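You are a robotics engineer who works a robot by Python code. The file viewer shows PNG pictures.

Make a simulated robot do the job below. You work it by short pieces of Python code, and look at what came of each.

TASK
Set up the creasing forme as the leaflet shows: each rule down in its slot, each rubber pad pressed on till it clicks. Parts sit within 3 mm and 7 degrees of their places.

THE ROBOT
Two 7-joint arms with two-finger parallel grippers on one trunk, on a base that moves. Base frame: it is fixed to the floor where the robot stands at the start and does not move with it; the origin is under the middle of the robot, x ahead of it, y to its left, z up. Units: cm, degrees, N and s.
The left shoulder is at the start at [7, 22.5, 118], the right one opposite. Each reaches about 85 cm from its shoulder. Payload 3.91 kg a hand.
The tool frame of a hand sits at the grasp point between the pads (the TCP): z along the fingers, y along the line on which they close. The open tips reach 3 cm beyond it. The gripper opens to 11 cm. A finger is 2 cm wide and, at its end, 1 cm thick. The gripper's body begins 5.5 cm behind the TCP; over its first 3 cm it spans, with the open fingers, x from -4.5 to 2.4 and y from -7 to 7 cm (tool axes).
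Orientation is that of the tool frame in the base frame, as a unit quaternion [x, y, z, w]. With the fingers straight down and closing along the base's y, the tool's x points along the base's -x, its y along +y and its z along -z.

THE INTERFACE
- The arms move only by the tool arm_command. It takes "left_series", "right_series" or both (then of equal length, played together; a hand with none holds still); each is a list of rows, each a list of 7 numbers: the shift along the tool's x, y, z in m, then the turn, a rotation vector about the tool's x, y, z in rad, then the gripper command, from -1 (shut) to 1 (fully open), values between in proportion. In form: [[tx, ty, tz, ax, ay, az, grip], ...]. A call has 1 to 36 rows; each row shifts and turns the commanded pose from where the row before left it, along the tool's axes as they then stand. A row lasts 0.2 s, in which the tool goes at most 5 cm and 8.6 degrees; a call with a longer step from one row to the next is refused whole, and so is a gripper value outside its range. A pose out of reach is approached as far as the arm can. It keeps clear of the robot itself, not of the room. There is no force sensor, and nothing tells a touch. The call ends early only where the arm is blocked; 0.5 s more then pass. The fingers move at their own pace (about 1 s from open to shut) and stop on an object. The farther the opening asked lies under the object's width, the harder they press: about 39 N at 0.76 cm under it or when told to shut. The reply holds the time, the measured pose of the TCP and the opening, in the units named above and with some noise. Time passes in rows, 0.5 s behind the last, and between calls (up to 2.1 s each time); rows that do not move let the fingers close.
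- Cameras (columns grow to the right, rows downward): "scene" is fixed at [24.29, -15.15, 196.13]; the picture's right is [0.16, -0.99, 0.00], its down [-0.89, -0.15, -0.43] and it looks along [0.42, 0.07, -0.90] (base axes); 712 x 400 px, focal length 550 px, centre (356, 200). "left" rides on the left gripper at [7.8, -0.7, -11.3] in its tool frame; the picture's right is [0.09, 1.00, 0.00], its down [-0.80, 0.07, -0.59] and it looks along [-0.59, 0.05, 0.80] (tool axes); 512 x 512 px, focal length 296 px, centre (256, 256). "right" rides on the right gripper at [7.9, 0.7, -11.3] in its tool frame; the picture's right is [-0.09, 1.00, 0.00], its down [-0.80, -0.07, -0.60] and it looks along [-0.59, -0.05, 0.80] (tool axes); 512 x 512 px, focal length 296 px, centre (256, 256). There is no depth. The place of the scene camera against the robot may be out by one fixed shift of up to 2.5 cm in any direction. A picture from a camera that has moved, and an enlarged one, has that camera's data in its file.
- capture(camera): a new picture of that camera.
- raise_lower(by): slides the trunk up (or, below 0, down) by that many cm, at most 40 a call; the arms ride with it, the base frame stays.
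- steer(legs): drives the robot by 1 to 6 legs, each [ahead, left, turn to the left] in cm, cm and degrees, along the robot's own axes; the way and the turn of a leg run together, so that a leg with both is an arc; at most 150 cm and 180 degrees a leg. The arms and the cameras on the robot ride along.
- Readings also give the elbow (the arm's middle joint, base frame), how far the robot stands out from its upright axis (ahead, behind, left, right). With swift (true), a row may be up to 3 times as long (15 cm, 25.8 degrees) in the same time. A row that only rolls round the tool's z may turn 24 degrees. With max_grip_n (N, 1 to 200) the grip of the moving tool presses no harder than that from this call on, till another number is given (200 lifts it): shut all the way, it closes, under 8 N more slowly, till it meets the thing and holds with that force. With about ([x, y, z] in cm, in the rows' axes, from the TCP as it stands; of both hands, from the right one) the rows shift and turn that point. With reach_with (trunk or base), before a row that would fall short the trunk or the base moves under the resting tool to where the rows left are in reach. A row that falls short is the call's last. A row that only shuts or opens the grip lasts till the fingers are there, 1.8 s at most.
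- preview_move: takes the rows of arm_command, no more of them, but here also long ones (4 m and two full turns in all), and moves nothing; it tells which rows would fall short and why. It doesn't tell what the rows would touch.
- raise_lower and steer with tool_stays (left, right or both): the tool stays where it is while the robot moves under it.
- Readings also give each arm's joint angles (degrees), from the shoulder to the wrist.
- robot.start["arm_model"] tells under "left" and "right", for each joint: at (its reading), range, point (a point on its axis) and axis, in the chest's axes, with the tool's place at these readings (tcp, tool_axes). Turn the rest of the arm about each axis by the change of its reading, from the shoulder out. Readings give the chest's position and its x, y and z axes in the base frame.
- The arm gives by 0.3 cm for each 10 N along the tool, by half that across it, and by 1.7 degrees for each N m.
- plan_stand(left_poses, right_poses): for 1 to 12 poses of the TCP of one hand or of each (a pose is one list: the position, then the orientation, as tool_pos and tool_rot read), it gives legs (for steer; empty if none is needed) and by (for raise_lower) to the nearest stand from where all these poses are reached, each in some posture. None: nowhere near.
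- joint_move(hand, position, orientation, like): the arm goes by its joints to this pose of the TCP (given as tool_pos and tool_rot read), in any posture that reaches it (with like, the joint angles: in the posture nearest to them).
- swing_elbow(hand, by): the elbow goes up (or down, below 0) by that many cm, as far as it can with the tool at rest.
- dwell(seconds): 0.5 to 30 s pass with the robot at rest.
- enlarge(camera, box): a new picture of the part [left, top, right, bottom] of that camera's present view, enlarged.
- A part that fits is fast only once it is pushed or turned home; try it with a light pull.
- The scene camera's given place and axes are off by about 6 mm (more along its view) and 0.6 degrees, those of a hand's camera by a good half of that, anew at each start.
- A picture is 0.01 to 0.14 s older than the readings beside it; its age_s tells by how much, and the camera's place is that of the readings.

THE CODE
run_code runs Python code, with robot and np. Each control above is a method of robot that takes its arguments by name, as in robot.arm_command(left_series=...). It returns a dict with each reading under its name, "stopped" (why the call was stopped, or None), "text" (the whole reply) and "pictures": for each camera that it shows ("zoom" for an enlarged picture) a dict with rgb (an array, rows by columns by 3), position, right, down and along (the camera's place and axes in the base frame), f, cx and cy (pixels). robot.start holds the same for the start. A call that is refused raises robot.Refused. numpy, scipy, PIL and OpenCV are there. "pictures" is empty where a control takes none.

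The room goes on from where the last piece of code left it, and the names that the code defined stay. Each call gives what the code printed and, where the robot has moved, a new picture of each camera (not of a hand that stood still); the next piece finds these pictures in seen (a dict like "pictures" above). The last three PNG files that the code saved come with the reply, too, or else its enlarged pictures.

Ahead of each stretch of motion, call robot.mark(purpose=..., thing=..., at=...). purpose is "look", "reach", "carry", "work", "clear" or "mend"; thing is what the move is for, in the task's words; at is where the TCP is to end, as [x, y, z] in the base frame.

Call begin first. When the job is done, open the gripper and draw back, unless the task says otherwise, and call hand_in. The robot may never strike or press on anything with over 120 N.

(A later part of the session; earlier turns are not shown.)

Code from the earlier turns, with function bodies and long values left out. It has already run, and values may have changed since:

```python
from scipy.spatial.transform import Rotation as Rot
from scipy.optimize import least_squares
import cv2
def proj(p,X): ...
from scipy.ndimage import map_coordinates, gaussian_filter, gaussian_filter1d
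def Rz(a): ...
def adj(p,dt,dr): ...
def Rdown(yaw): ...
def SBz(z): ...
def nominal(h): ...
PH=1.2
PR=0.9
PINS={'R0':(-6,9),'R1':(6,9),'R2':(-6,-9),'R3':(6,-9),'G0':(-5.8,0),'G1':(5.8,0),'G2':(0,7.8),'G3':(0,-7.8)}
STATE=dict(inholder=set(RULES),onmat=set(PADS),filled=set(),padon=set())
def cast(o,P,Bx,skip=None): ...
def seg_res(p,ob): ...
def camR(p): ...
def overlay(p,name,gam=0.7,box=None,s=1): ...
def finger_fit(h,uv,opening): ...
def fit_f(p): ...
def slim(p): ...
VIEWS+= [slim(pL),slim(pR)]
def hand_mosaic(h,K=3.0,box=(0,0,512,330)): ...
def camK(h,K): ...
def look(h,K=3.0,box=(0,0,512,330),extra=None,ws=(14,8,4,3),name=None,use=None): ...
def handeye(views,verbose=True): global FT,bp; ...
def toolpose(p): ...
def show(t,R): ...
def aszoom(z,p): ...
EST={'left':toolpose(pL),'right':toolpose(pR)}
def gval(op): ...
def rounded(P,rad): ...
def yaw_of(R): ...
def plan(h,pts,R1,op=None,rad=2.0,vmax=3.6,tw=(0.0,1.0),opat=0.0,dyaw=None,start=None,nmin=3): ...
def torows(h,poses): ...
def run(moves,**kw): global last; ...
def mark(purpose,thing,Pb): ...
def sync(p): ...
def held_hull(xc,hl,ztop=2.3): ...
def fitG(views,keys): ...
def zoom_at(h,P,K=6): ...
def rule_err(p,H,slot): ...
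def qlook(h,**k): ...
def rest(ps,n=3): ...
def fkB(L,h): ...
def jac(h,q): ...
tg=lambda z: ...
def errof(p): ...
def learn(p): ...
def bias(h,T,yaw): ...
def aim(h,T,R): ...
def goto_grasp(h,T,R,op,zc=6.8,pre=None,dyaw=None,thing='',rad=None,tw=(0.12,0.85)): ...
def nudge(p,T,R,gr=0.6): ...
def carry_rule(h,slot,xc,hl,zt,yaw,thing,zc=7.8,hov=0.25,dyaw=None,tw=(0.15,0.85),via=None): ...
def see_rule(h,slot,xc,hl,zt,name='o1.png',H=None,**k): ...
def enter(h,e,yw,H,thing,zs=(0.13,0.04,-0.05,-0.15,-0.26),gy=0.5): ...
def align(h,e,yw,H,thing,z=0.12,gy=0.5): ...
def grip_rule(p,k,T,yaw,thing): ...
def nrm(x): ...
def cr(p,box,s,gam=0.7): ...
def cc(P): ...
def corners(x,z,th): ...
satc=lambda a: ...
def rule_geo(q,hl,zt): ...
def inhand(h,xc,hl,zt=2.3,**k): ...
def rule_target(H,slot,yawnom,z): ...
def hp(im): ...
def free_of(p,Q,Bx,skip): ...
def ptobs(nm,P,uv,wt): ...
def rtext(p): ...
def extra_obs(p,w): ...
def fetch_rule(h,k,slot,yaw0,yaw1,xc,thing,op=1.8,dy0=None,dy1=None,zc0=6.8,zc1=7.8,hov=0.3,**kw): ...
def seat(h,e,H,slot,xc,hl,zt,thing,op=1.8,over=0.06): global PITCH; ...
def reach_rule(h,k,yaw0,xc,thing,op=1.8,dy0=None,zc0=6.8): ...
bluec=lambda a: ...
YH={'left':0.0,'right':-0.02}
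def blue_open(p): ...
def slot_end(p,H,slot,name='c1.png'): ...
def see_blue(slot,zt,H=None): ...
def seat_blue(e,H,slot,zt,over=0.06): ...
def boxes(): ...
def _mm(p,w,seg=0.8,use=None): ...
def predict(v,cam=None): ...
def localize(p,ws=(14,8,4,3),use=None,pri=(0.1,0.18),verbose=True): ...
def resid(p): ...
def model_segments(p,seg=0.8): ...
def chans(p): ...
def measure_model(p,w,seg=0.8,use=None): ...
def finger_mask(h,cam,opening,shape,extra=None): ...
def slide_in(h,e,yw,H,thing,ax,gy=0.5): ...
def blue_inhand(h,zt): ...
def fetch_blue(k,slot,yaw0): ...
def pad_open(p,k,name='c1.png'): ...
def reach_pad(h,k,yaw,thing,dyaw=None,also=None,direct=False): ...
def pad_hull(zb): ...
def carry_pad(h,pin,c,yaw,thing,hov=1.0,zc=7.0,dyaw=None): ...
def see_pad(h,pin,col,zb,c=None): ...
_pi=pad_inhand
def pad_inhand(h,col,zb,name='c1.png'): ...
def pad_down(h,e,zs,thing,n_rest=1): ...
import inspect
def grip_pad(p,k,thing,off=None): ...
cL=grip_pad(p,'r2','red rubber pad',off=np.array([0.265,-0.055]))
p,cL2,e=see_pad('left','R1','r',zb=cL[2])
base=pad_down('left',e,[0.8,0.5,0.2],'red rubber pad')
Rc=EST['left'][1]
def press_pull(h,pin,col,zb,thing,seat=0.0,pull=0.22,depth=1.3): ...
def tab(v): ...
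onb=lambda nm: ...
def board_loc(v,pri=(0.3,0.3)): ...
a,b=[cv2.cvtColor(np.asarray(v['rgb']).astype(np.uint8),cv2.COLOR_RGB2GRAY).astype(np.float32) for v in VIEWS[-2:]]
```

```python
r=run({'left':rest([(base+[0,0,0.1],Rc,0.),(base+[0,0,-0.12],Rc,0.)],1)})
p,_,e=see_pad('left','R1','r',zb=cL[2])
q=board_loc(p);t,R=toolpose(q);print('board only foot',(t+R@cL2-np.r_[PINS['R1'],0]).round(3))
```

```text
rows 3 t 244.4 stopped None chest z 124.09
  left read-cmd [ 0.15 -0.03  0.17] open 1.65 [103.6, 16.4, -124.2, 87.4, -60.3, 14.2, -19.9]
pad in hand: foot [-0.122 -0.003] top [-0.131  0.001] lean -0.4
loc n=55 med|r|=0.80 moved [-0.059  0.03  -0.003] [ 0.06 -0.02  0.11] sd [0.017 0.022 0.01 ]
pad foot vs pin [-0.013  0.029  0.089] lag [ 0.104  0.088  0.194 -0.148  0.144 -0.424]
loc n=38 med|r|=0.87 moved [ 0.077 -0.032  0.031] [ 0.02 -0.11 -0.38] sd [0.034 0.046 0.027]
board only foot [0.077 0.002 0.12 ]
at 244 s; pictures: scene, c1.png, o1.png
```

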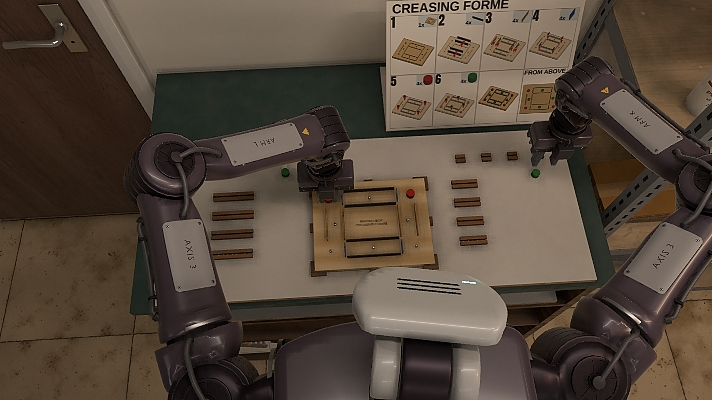

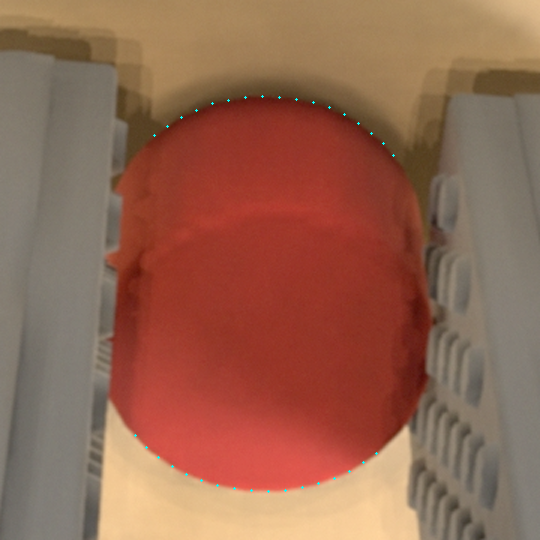

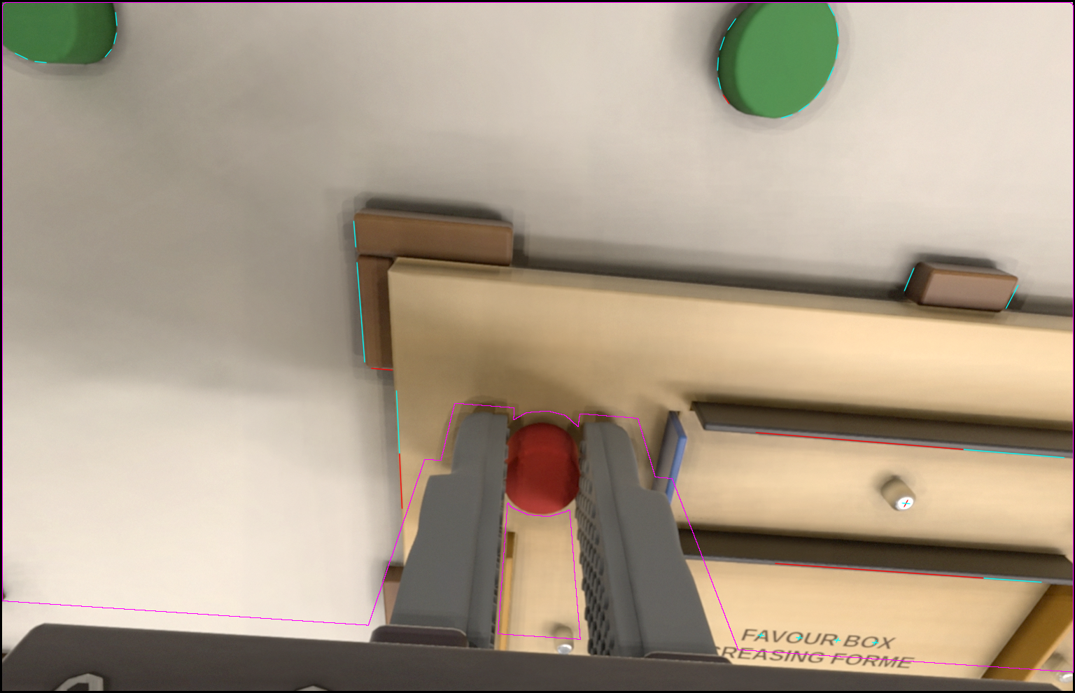

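```python
BT=np.zeros(4)   # board against the mat frame: dx, dy, yaw(deg), dz
def b2m(P,bt=None):
    bt=BT if bt is None else bt;return Rz(bt[2])@np.asarray(P,float)+[bt[0],bt[1],bt[3]]
def inboard(p,bt=None):
    bt=BT if bt is None else bt;q=dict(p);Ri=Rz(-bt[2]);q['position']=Ri@(p['position']-[bt[0],bt[1],bt[3]])
    for k in('right','down','along'): q[k]=Ri@p[k]
    return q
def localize2(p,ws=(14,8,4,3),pri=(0.1,0.18),bpri=(0.02,0.02,0.05,0.002),verbose=True):
    p0=dict(p);t0=toolpose(p0)[0];bt=BT.copy();chans(p)
    for w in ws:
        om=_mm(p,w,0.8,lambda nm: not onb(nm));ob=measure_model(inboard(p,bt),w,use=onb);fs=max(0.5,w/4)
        wt=np.array([x[4] for x in om+ob])
        def f(x):
            q=adj(p,x[:3],x[3:6]);dr=Rot.from_matrix(camR(q)@camR(p0).T).as_rotvec()
            r=np.r_[seg_res(q,om) if om else [],seg_res(inboard(q,bt+x[6:]),ob) if ob else []]*wt;r=np.sign(r)*fs*np.sqrt(np.log1p((r/fs)**2))
            return np.r_[r,(toolpose(q)[0]-t0)/pri[0]*fs,np.degrees(dr)/pri[1]*fs,(bt+x[6:]-BT)/np.array(bpri)*fs]
        s=least_squares(f,np.zeros(10),x_scale=[1,1,1,.03,.03,.03,1,1,2,1]);p=adj(p,s.x[:3],s.x[3:6]);bt=bt+s.x[6:]
    p['ob']=om+ob;p['bt']=bt;r=np.r_[seg_res(p,om) if om else [],seg_res(inboard(p,bt),ob) if ob else []];C=np.linalg.inv(s.jac.T@s.jac)*0.25;p['cov']=C[:6,:6];p['bcov']=C[6:,6:]
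    if verbose: print('loc2 n=%d+%d med|r|=%.2f moved'%(len(om),len(ob),np.median(np.abs(r))),(toolpose(p)[0]-t0).round(3),np.degrees(Rot.from_matrix(camR(p)@camR(p0).T).as_rotvec()).round(2),'board',bt.round(3),'sd',np.sqrt(np.diag(C))[6:].round(3))
    return p
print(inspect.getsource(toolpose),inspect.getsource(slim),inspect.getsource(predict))
for v in VIEWS[-5:]:
    q=dict(v);q=localize2(q,bpri=(0.2,0.2,0.6,0.002));t,R=toolpose(inboard(q,q['bt']));print('   foot',(t+R@cL2-np.r_[PINS['R1'],0]).round(3))
```

```text
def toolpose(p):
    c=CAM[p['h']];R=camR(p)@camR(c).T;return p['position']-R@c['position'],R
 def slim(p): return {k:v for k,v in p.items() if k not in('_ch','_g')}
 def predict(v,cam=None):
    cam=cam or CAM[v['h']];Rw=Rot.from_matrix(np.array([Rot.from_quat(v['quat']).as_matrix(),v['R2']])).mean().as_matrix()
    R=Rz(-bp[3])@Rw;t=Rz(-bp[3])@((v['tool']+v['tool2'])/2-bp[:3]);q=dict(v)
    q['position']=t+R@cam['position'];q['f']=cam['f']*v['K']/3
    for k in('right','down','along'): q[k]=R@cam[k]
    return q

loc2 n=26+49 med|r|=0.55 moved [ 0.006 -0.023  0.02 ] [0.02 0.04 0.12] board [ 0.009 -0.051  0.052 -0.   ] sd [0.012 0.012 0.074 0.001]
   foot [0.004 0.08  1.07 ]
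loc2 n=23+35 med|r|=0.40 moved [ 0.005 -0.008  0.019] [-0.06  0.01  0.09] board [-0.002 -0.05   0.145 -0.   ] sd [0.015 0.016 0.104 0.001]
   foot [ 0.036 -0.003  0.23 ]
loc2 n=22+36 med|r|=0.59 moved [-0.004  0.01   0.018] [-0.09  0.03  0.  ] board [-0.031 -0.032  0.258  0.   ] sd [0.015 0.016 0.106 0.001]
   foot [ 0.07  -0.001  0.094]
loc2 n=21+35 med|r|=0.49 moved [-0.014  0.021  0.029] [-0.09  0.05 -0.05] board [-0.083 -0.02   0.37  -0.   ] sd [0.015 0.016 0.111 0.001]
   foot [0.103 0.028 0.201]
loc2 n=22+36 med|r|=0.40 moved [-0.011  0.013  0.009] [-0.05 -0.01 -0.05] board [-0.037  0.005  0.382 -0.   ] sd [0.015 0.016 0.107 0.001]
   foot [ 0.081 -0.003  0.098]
at 244 s; pictures: none, as the robot has not moved
```

```python
BT=np.array([-0.037,0.005,0.33,0.])
def look(h,K=3.0,box=(0,0,512,330),extra=None,ws=(14,8,4,3),name=None,bpri=(0.03,0.03,0.08,0.002)):
    v=hand_mosaic(h,K,box);v['mask']=finger_mask(h,camK(h,K),v['opening'],v['rgb'].shape[:2],extra)|v['empty']
    p=localize2(predict(v),ws=ws,bpri=bpri);VIEWS.append(slim(p))
    if name: overlay(p,name)
    return p
def release(h,pin,thing,op=2.5):
    mark('clear',thing,EST[h][0]);run({h:[EST[h]+(op,)]});STATE['padon'].add(pin)
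release('left','R1','red rubber pad')
p,c=reach_pad('left','r1',-180,'red rubber pad')
```

```text
rows 1 t 245.4 stopped None chest z 124.05
  left read-cmd [ 0.12 -0.07  0.01] open 2.47 [103.5, 16.4, -124.2, 87.3, -60.3, 14.2, -19.9]
rows 19 t 250.2 stopped None chest z 124.26
  left read-cmd [ 0.44 -0.03 -0.16] open 3.05 [98.6, 52.5, -123.3, 72.6, -65.6, 12.5, -69.3]
loc2 n=58+0 med|r|=0.48 moved [-0.082  0.021  0.009] [0.06 0.09 0.13] board [-0.037  0.005  0.33   0.   ] sd [0.02  0.02  0.053 0.001]
[ 8.332 42.247  1.731] yaw 179.87 tilt(z-axis xy) [0.08 0.11] want [ 8.12570635 42.26485879  1.77      ]
lag [ 0.362 -0.016 -0.129 -0.082  0.011 -0.512]
pad r1 at [ 8.14  42.247] r 0.895 model [ 8.126 42.265] n 40 med 0.34 tool frame [-0.196  0.006  3.181]
at 250 s; pictures: scene, left, o1.png, c1.png
```

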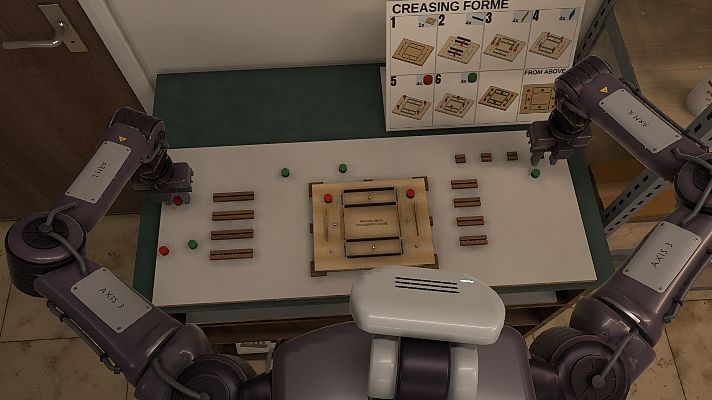

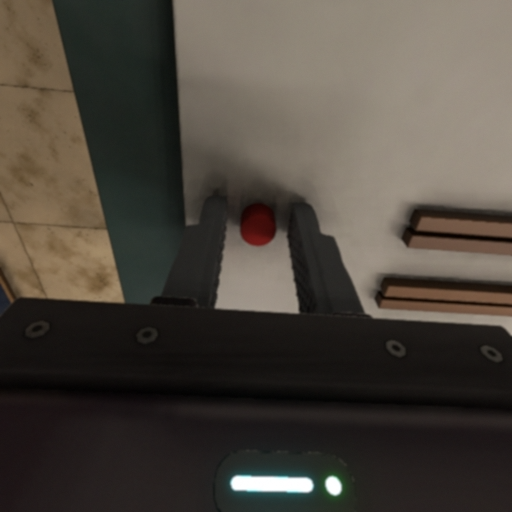

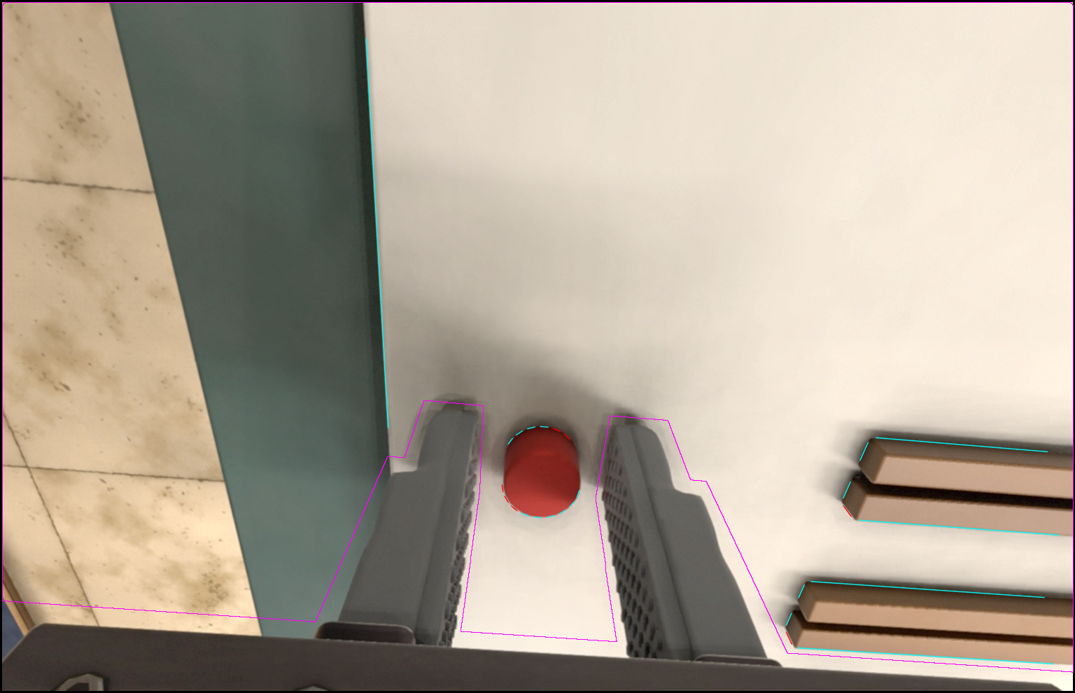

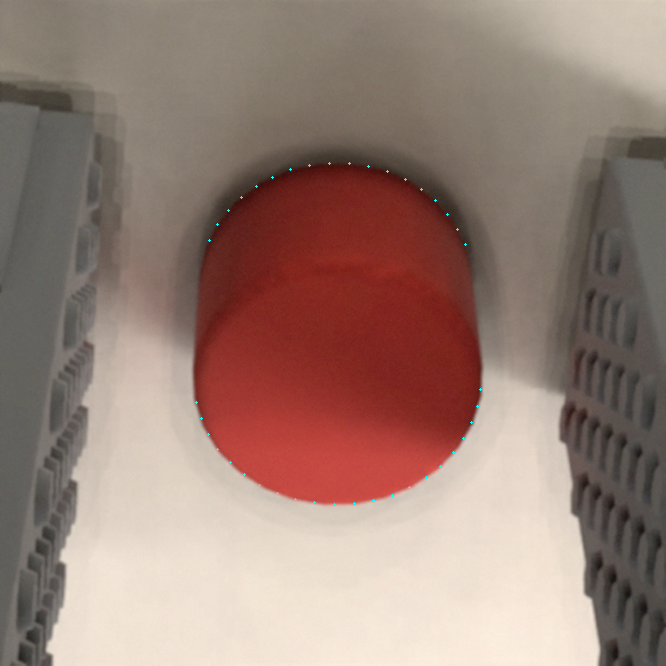

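```python
def carry_pad(h,pin,c,yaw,thing,hov=1.0,zc=7.0,dyaw=None,also=None):
    R=Rdown(yaw);T=b2m(np.r_[PINS[pin],hov])-R@c;Ta,Ra=aim(h,T,R);t0=EST[h][0]
    ps=plan(h,[[t0[0],t0[1],zc],[Ta[0],Ta[1],zc],Ta],Ra,rad=[(zc-t0[2]-2.0,4),(4,zc-T[2]-0.9)],dyaw=dyaw,tw=(0.15,0.85))
    pv=robot.preview_move(**{h+'_series':torows(h,ps)})['text'];assert 'every row' in pv,pv
    mv={h:rest(ps,2)};mv.update(also or {})
    mark('carry',thing,T);r=run(mv);assert not r['stopped']
def see_pad(h,pin,col,zb,c=None,bpri=(0.05,0.05,0.15,0.002)):
    if c is None: c=pad_inhand(h,col,zb)[0]
    p=look(h,extra=pad_hull(zb),bpri=bpri);t,R=toolpose(inboard(p,p['bt']));e=t+R@c-np.r_[PINS[pin],0];overlay(p,'o1.png',s=0.7)
    print('pad foot vs pin',e.round(3),'lag',errof(p).round(3));return p,c,e
cL=grip_pad(p,'r1','red rubber pad');print(cL)
assert abs(cL[0])<0.35 and abs(cL[1])<0.1
carry_pad('left','R0',cL,-180,'red rubber pad')
p,cL2,e=see_pad('left','R0','r',zb=cL[2],bpri=(0.1,0.1,0.3,0.002));print(show(*toolpose(p)),cL2);learn(p)
```

```text
rows 1 t 250.9 stopped None chest z 124.26
  left read-cmd [ 0.47 -0.01 -0.15] open 1.66 [98.6, 52.4, -123.3, 72.5, -65.7, 12.6, -69.4]
loc2 n=46+0 med|r|=0.27 moved [-0.047  0.02   0.013] [-0.02  0.09  0.  ] board [-0.037  0.005  0.33   0.   ] sd [0.02  0.02  0.053 0.001]
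gripped at [ 8.396 42.269  1.74 ] yaw 179.74 tilt(z-axis xy) [0.05 0.04] zb 3.19
Traceback (most recent call last):
  File "code98", line 9, in grip_pad
    return pad_inhand(h,k[0],zb,'c0.png')[0]
           ~~~~~~~~~~^^^^^^^^^^^^^^^^^^^^
  File "code87", line 3, in pad_inhand
    c,res=_pi(h,col,zb,name);return np.r_[np.mean(res,0),zb],res
          ~~~^^^^^^^^^^^^^^^
  File "code86", line 13, in pad_inhand
    Q=np.array([onz(z,*uv,zz)[:2] for uv in pts]);s=least_squares(lambda x:(np.linalg.norm(Q-x,axis=1)-0.895)*100,c,loss='cauchy',f_scale=.7);c=s.x
                                                    ~~~~~~~~~~~~~^^^^^^^^^^^^^^^^^^^^^^^^^^^^^^^^^^^^^^^^^^^^^^^^^^^^^^^^^^^^^^^^^^^^^^^^^^^^
  File "code86", line 13, in <lambda>
    Q=np.array([onz(z,*uv,zz)[:2] for uv in pts]);s=least_squares(lambda x:(np.linalg.norm(Q-x,axis=1)-0.895)*100,c,loss='cauchy',f_scale=.7);c=s.x
                                                                                           ~^~
ValueError: operands could not be broadcast together with shapes (0,) (2,)
at 251 s; pictures: scene, left, 1256_zoom.png, 1257_zoom.png, 1258_zoom.png
```

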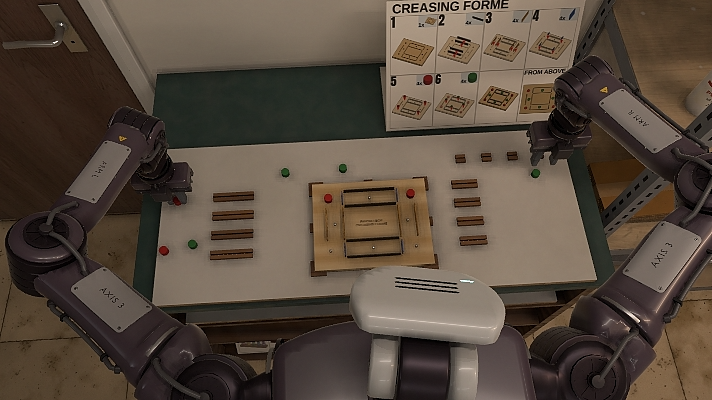

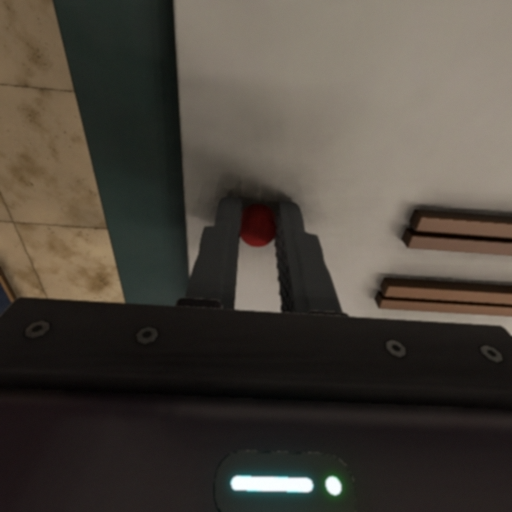

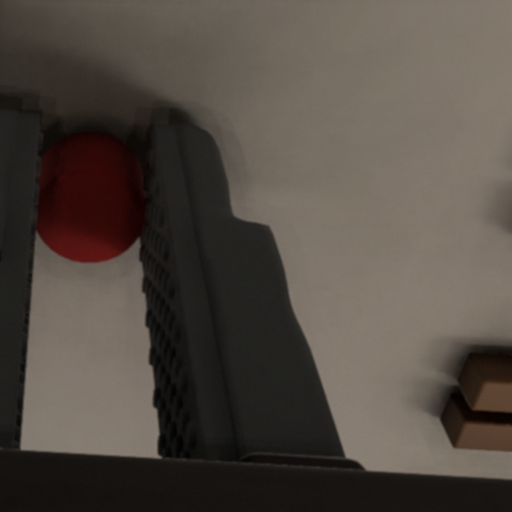

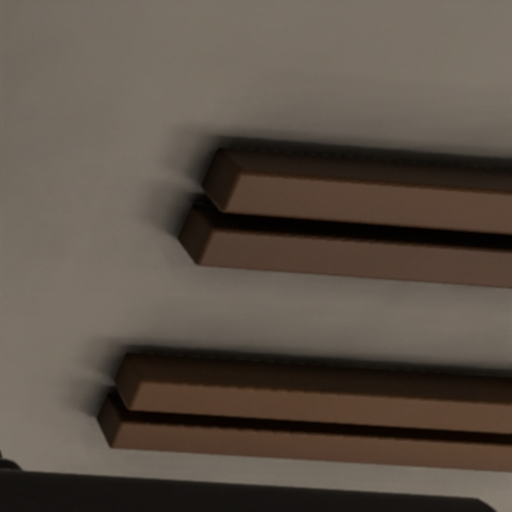

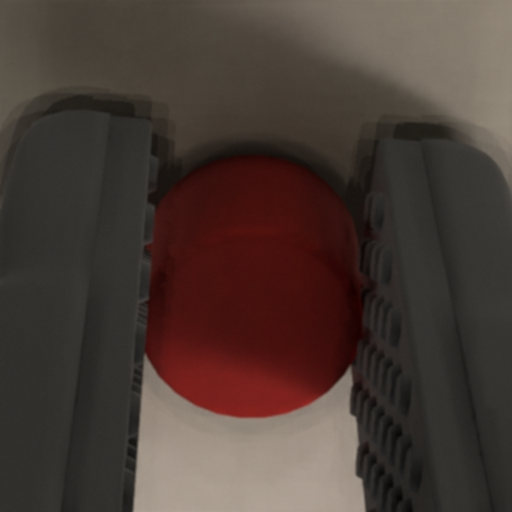

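```python
def pad_inhand(h,col,zb,name='c1.png'):
    z=zoom_at(h,[0,0,zb-0.6]);a=z['rgb'].astype(np.float32)
    g=150*(a[...,1]+2)/(a[...,0]+4) if col=='r' else 150*(a[...,0]+2)/(a[...,1]+4)
    xs=np.arange(-1.6,0,0.01);pr=np.array([map_coordinates(gaussian_filter(g,2),proj(z,np.array([x,YH[h],zb-PH]))[::-1,None],order=1)[0] for x in xs[::4]])
    x0=xs[::4][np.argmin(np.gradient(pr))]+PR
    c,res=_pi(h,col,zb,name,x0=x0);return np.r_[np.mean(res,0),zb],res
cL=pad_inhand('left','r',3.19,'c0.png')[0];print(cL)
assert abs(cL[0])<0.35 and abs(cL[1])<0.1
carry_pad('left','R0',cL,-180,'red rubber pad')
p,cL2,e=see_pad('left','R0','r',zb=cL[2],bpri=(0.1,0.1,0.3,0.002));print(show(*toolpose(p)),cL2);learn(p)
```

```text
pad in hand: foot [-0.243  0.003] top [-0.263  0.   ] lean -1.0
[-2.52824380e-01  1.33051242e-03  3.19000000e+00]
rows 21 t 255.8 stopped None chest z 124.16
  left read-cmd [-0.02 -0.02 -0.15] open 1.66 [99.3, 27.9, -113.1, 114.5, -69.6, -0.5, -5.8]
pad in hand: foot [-0.242  0.001] top [-0.259 -0.001] lean -0.8
loc2 n=9+47 med|r|=0.62 moved [-0.078  0.036  0.033] [-0.05  0.05 -0.01] board [-0.04   0.023  0.12   0.   ] sd [0.015 0.01  0.066 0.001]
pad foot vs pin [-0.164 -0.031  0.96 ] lag [-0.055  0.061 -0.05  -0.071 -0.068 -0.677]
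[-5.975  8.978  4.15 ] yaw 179.75 tilt(z-axis xy) [0.06 0.01] [-2.50474748e-01  7.67848751e-05  3.19000000e+00]
lag [-0.055  0.061 -0.05  -0.071 -0.068 -0.677]
at 256 s; pictures: scene, left, c0.png, c1.png, o1.png
```

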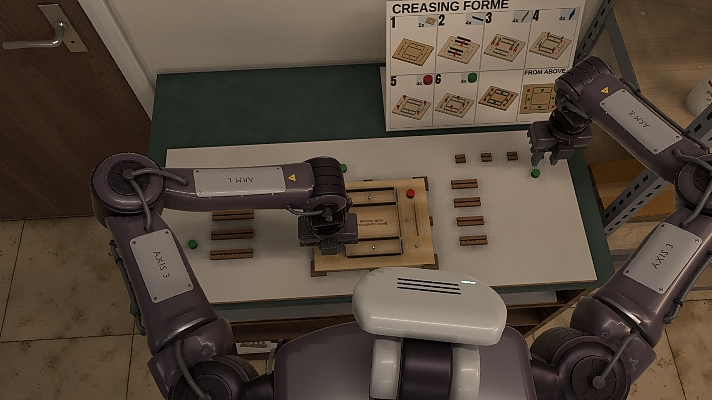

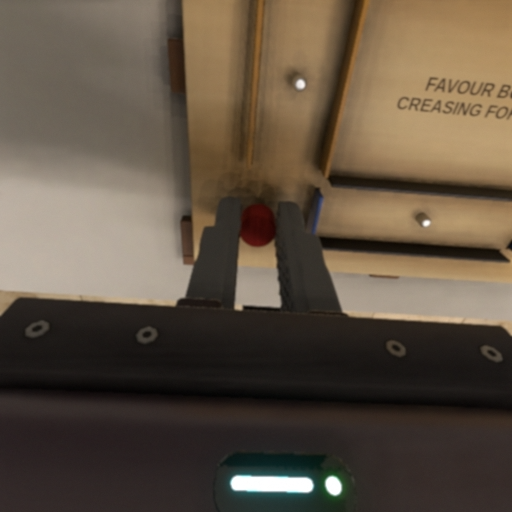

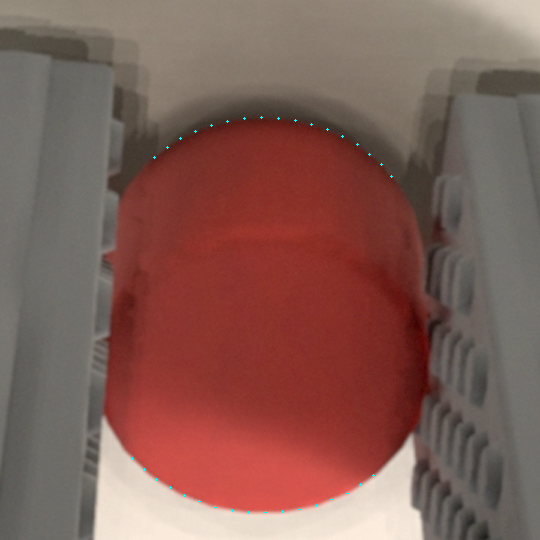

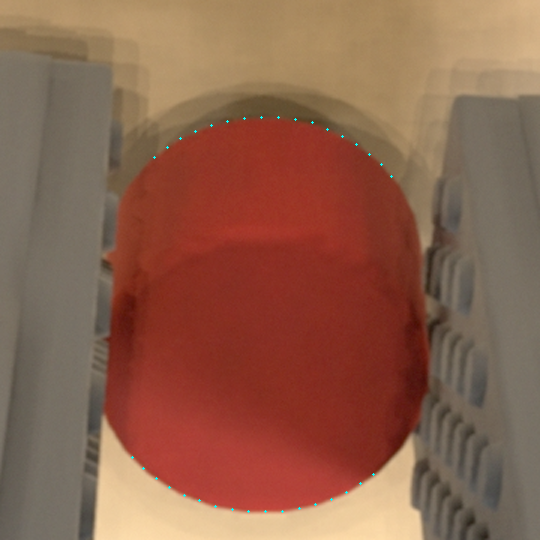

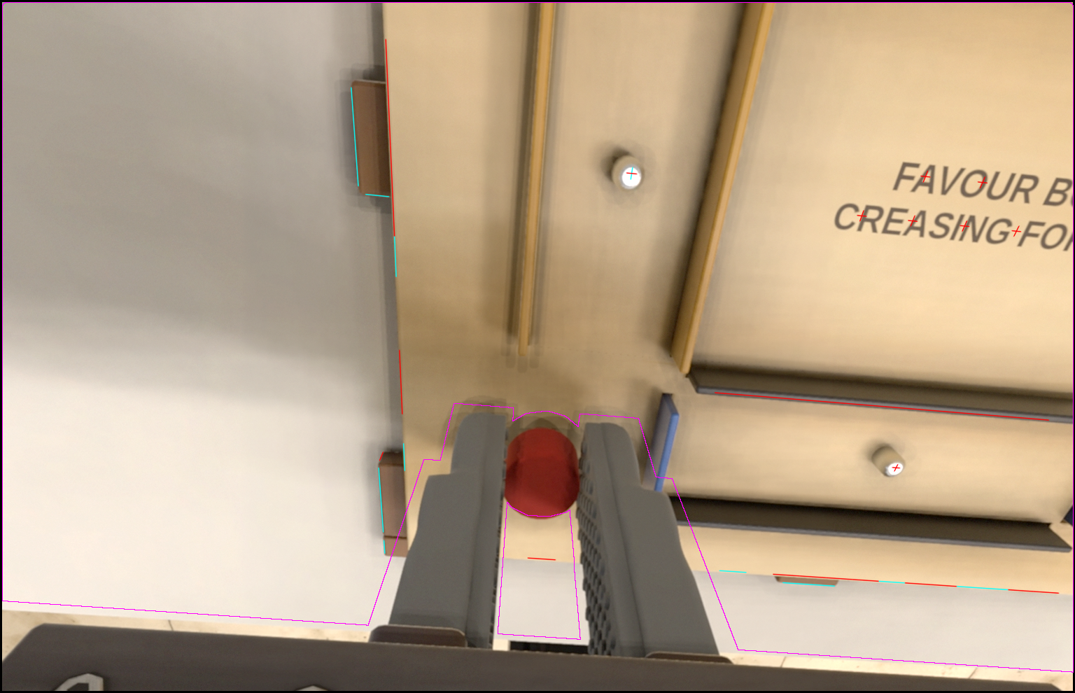

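```python
BT=np.array([-0.04,0.02,0.18,0.])
base=pad_down('left',e,[0.9,0.75,0.5,0.25],'red rubber pad');Rc=EST['left'][1]
p,_,e=see_pad('left','R0','r',zb=cL[2])
```

```text
rows 5 t 257.0 stopped None chest z 124.16
  left read-cmd [-0.02  0.03 -0.01] open 1.66 [98.5, 27.7, -113.6, 113.5, -69.0, -1.0, -6.5]
pad in hand: foot [-0.243  0.001] top [-0.261 -0.001] lean -0.9
loc2 n=8+46 med|r|=0.44 moved [-0.001  0.048 -0.06 ] [-0.18  0.13 -0.03] board [-0.031  0.027  0.164  0.   ] sd [0.013 0.01  0.055 0.001]
pad foot vs pin [0.044 0.006 0.269] lag [ 0.     0.073 -0.031 -0.174  0.082 -0.625]
at 257 s; pictures: scene, left, c1.png, o1.png
```

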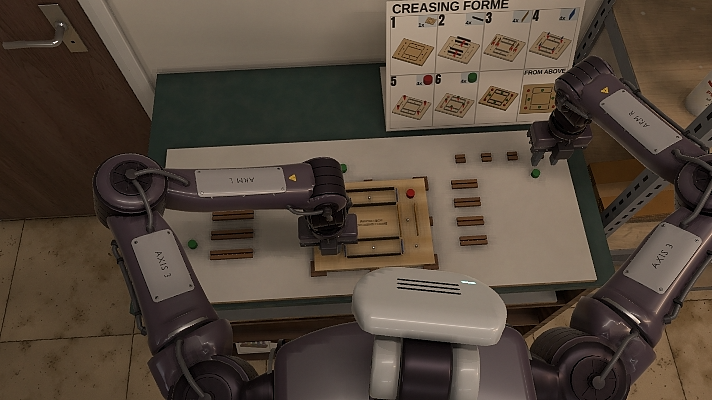

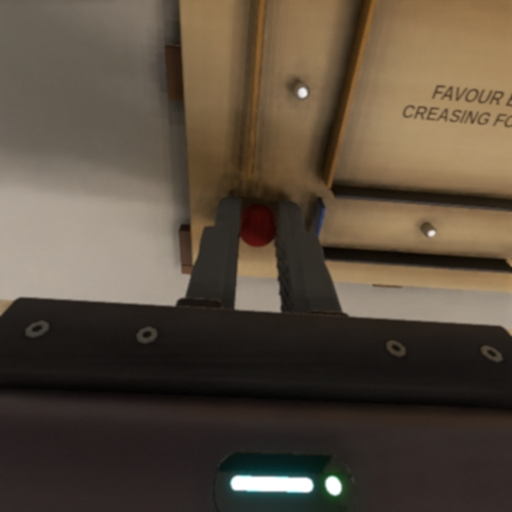

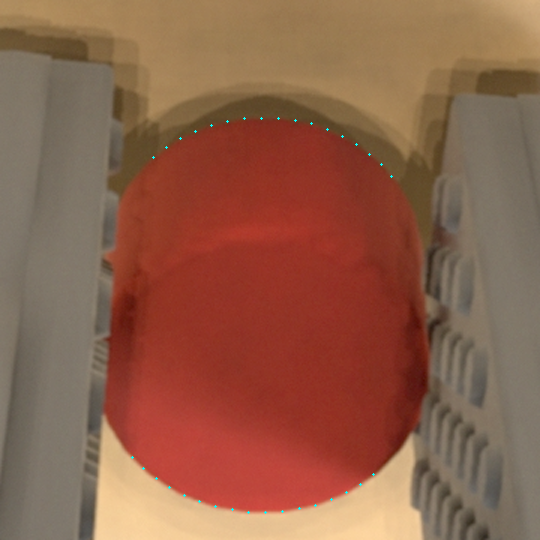

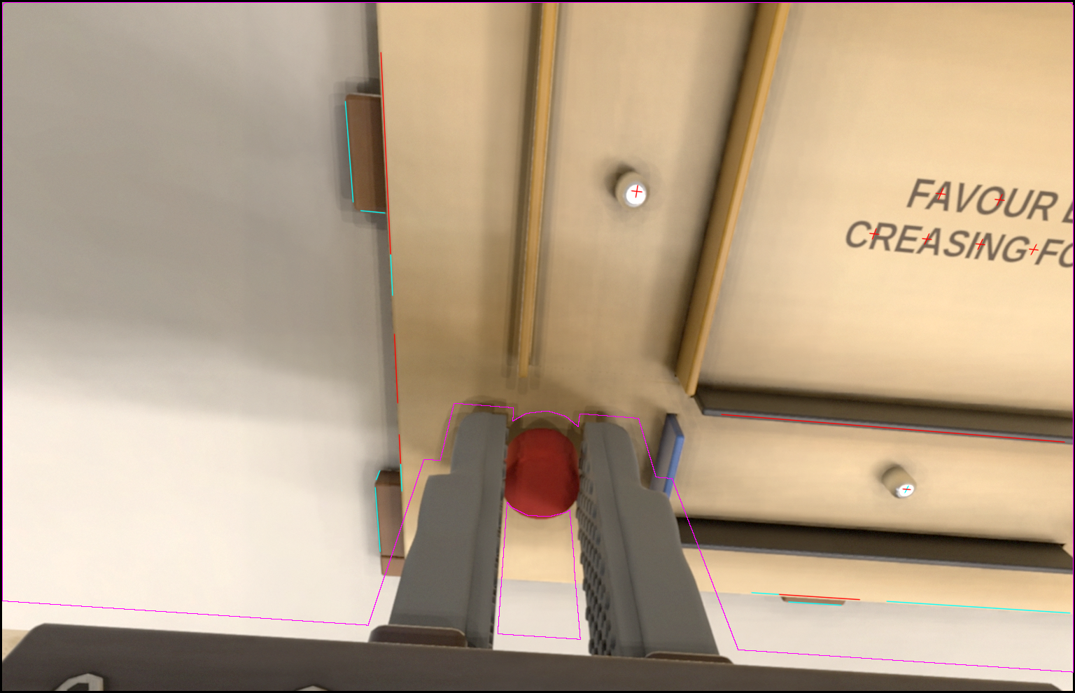

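```python
def press_pull(h,pin,col,zb,thing,seat0=0.05,pull=0.26,depth=1.35):
    mark('work',thing,base)
    r=run({h:[(base+[0,0,seat0+z],Rc,0.) for z in [-0.3,-0.85,-depth,-depth]]});assert not r['stopped']
    p1,c1,e1=see_pad(h,pin,col,zb=zb);seat=e1[2]
    if abs(seat-seat0)>0.14: print('SEAT OFF');return p1,c1,e1
    r=run({h:[(base+[0,0,seat+z],Rc,0.) for z in [-0.75,-0.15,pull,pull]]});assert not r['stopped']
    p2,c2,e2=see_pad(h,pin,col,zb=zb,bpri=(0.05,0.05,0.15,0.1))
    print('foot rose over board by %.3f, board rose %.3f, lag %.3f'%(e2[2]-seat,p2['bt'][3],errof(p2)[2]))
    return p2,c2,e2
p,_,e=press_pull('left','R0','r',cL[2],'red rubber pad')
```

```text
rows 4 t 258.0 stopped None chest z 124.18
  left read-cmd [-0.08  0.09  1.26] open 1.66 [97.8, 27.3, -113.8, 112.5, -68.8, -1.4, -7.3]
pad in hand: foot [-0.257 -0.003] top [-0.275  0.002] lean -0.9
loc2 n=8+43 med|r|=0.33 moved [-0.006  0.024 -0.031] [-0.19  0.11 -0.04] board [-0.025  0.037  0.146  0.   ] sd [0.012 0.01  0.055 0.001]
pad foot vs pin [-0.013 -0.004 -0.01 ] lag [-0.044  0.073  1.241 -0.169 -0.103 -0.736]
rows 4 t 258.9 stopped None chest z 124.04
  left read-cmd [ 0.06  0.12 -0.25] open 1.66 [98.1, 27.5, -113.5, 113.0, -69.3, -1.2, -6.8]
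pad in hand: foot [-0.261  0.001] top [-0.283  0.003] lean -1.1
loc2 n=8+43 med|r|=0.45 moved [ 0.012  0.06  -0.018] [-0.2   0.13 -0.06] board [0.022 0.061 0.012 0.021] sd [0.017 0.011 0.058 0.027]
pad foot vs pin [-0.019 -0.    -0.016] lag [ 0.042  0.106 -0.296  0.037  0.234 -0.696]
foot rose over board by -0.006, board rose 0.021, lag -0.296
at 259 s; pictures: scene, c1.png, o1.png
```

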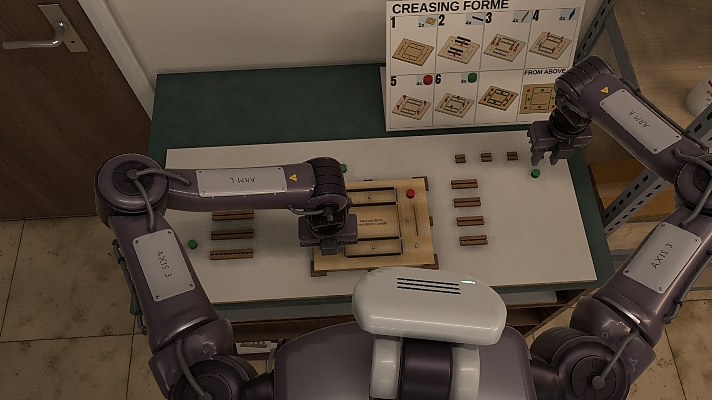

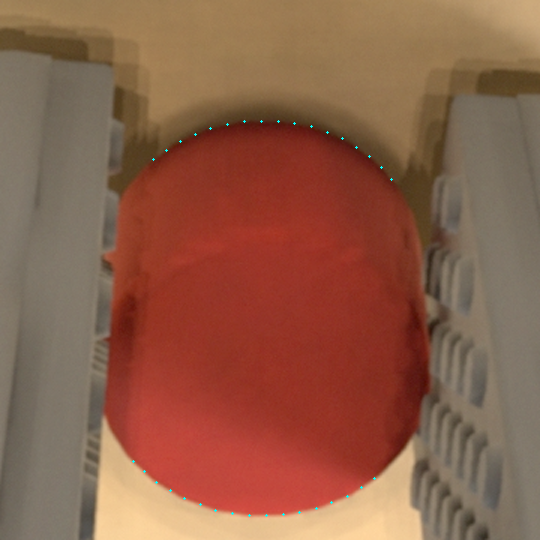

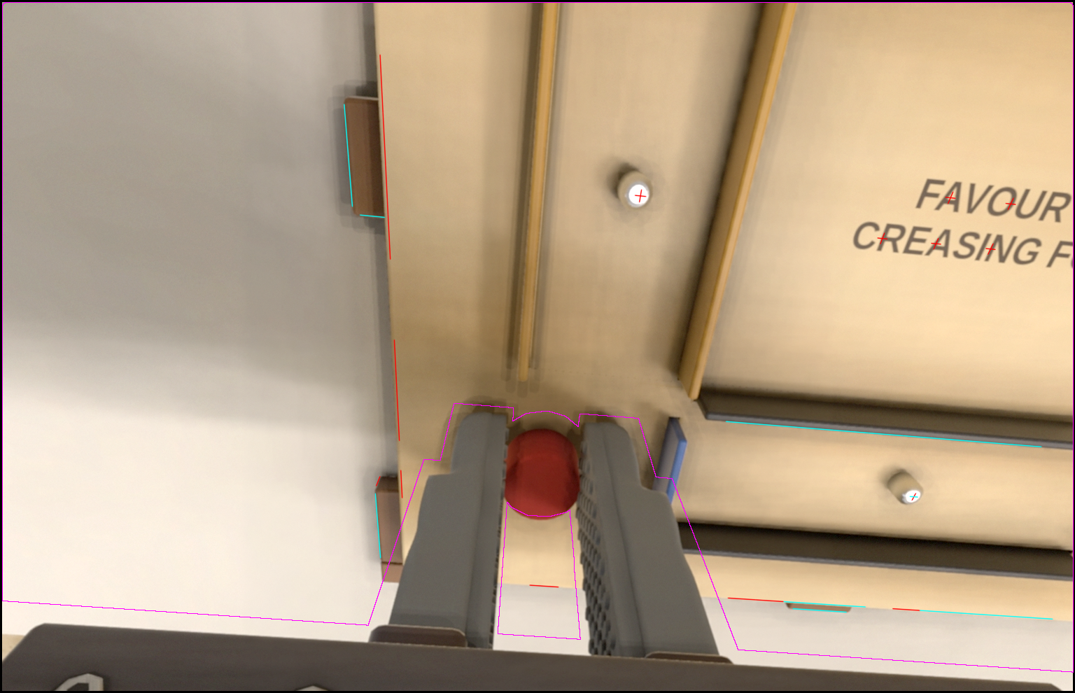

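```python
BT=np.r_[p['bt'][:3],0]
def release(h,pin,thing,op=2.5,ease=0.25):
    t,R=EST[h];t=t-[0,0,ease]
    mark('clear',thing,t);run({h:[(t,R,0.0),(t,R,op)]});STATE['padon'].add(pin)
print(robot.preview_move(left_series=torows('left',[(np.array([-6,9,7.]),Rdown(-180),0.),(np.array([-6,-9,7.]),Rdown(-180),0.),(np.array([-6,-9,2.]),Rdown(-180),0.)]))['text'][:300])
release('left','R0','red rubber pad')
p,c=reach_pad('left','r0',-180,'red rubber pad')
```

```text
every row is in reach
rows 2 t 259.8 stopped None chest z 124.07
  left read-cmd [ 0.06 -0.09 -0.12] open 2.49 [97.9, 27.8, -113.5, 113.0, -68.8, -1.3, -7.0]
rows 20 t 264.8 stopped None chest z 124.11
  left read-cmd [ 0.33 -0.   -0.19] open 2.97 [106.2, 75.8, -126.0, 98.2, -69.2, 1.2, -69.3]
loc2 n=49+0 med|r|=0.32 moved [-0.04  -0.069  0.032] [ 0.08 -0.05  0.11] board [0.022 0.061 0.012 0.   ] sd [0.02  0.02  0.053 0.001]
[-3.332 44.183  1.818] yaw 179.95 tilt(z-axis xy) [-0.08 -0.15] want [-3.41484694 44.28008192  1.77      ]
lag [ 0.337 -0.065 -0.064 -0.226  0.126 -0.497]
pad r0 at [-3.417 44.275] r 0.898 model [-3.415 44.28 ] n 39 med 0.35 tool frame [-0.08  -0.101  3.268]
at 265 s; pictures: scene, left, o1.png, c1.png
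```

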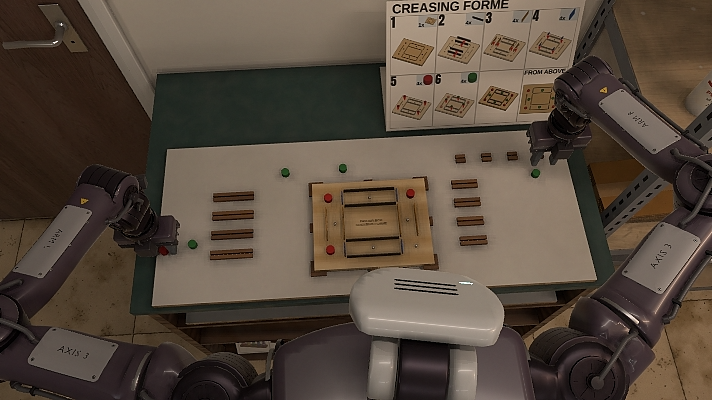

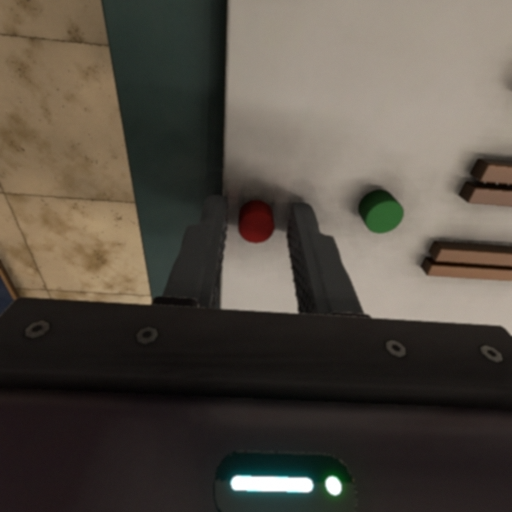

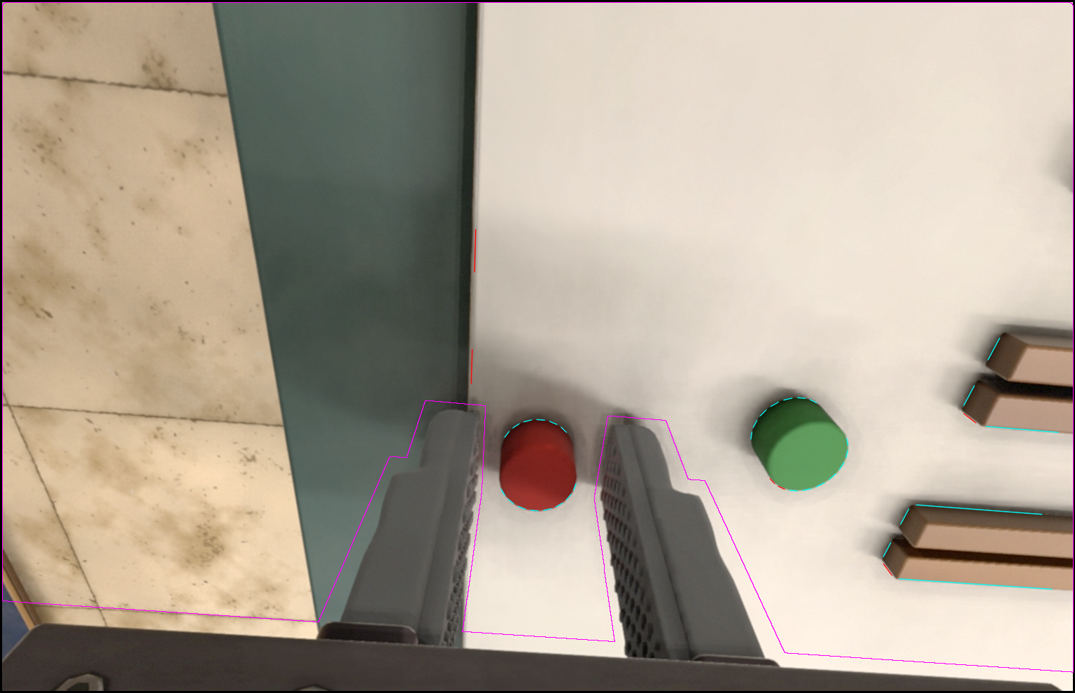

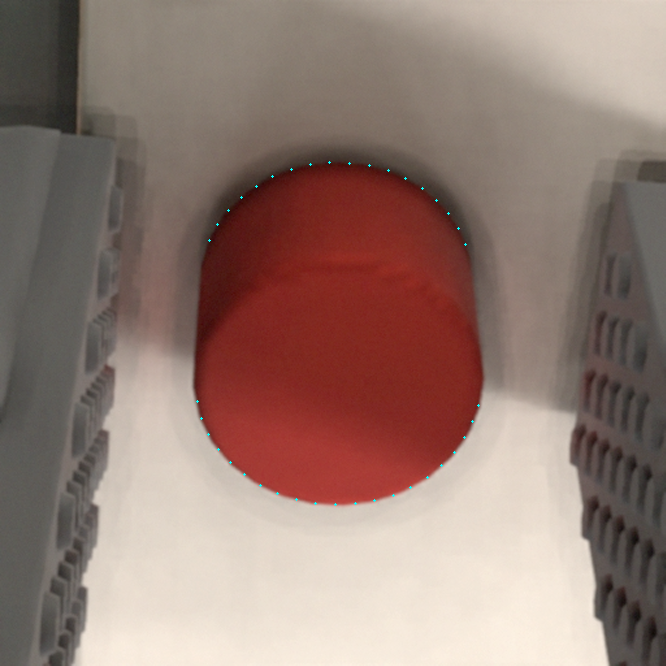

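```python
cL=grip_pad(p,'r0','red rubber pad');print(cL)
assert abs(cL[0])<0.35 and abs(cL[1])<0.1
carry_pad('left','R2',cL,-180,'red rubber pad')
p,cL2,e=see_pad('left','R2','r',zb=cL[2],bpri=(0.1,0.1,0.3,0.002));print(show(*toolpose(p)),cL2);learn(p)
```

```text
rows 1 t 265.6 stopped None chest z 124.11
  left read-cmd [ 0.35  0.03 -0.17] open 1.63 [106.2, 75.8, -125.9, 98.1, -69.3, 1.3, -69.3]
loc2 n=40+0 med|r|=0.33 moved [-0.047 -0.11  -0.051] [ 0.04 -0.03  0.05] board [0.022 0.061 0.012 0.   ] sd [0.02  0.02  0.053 0.001]
gripped at [-3.327 44.177  1.754] yaw 179.89 tilt(z-axis xy) [-0.26 -0.3 ] zb 3.204
pad in hand: foot [-0.079 -0.009] top [-0.095  0.001] lean -0.8
[-0.08685049 -0.00396974  3.2043673 ]
rows 28 t 272.1 stopped None chest z 124.25
  left read-cmd [ 0.02  0.13 -0.05] open 1.63 [98.1, -5.6, -110.5, 89.7, -68.4, 8.1, 4.8]
pad in hand: foot [-0.077 -0.007] top [-0.094  0.001] lean -0.8
loc2 n=25+48 med|r|=0.43 moved [-0.094 -0.121 -0.004] [0.11 0.2  0.07] board [0.023 0.005 0.083 0.   ] sd [0.015 0.011 0.054 0.001]
pad foot vs pin [-0.097  0.049  0.959] lag [-0.054  0.018 -0.044 -0.271  0.414 -0.586]
[-5.95  -8.951  4.163] yaw 179.90 tilt(z-axis xy) [-0.46 -0.13] [-8.51974616e-02 -3.03100082e-03  3.20436730e+00]
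lag [-0.054  0.018 -0.044 -0.271  0.414 -0.586]
at 272 s; pictures: scene, left, c0.png, c1.png, o1.png
```

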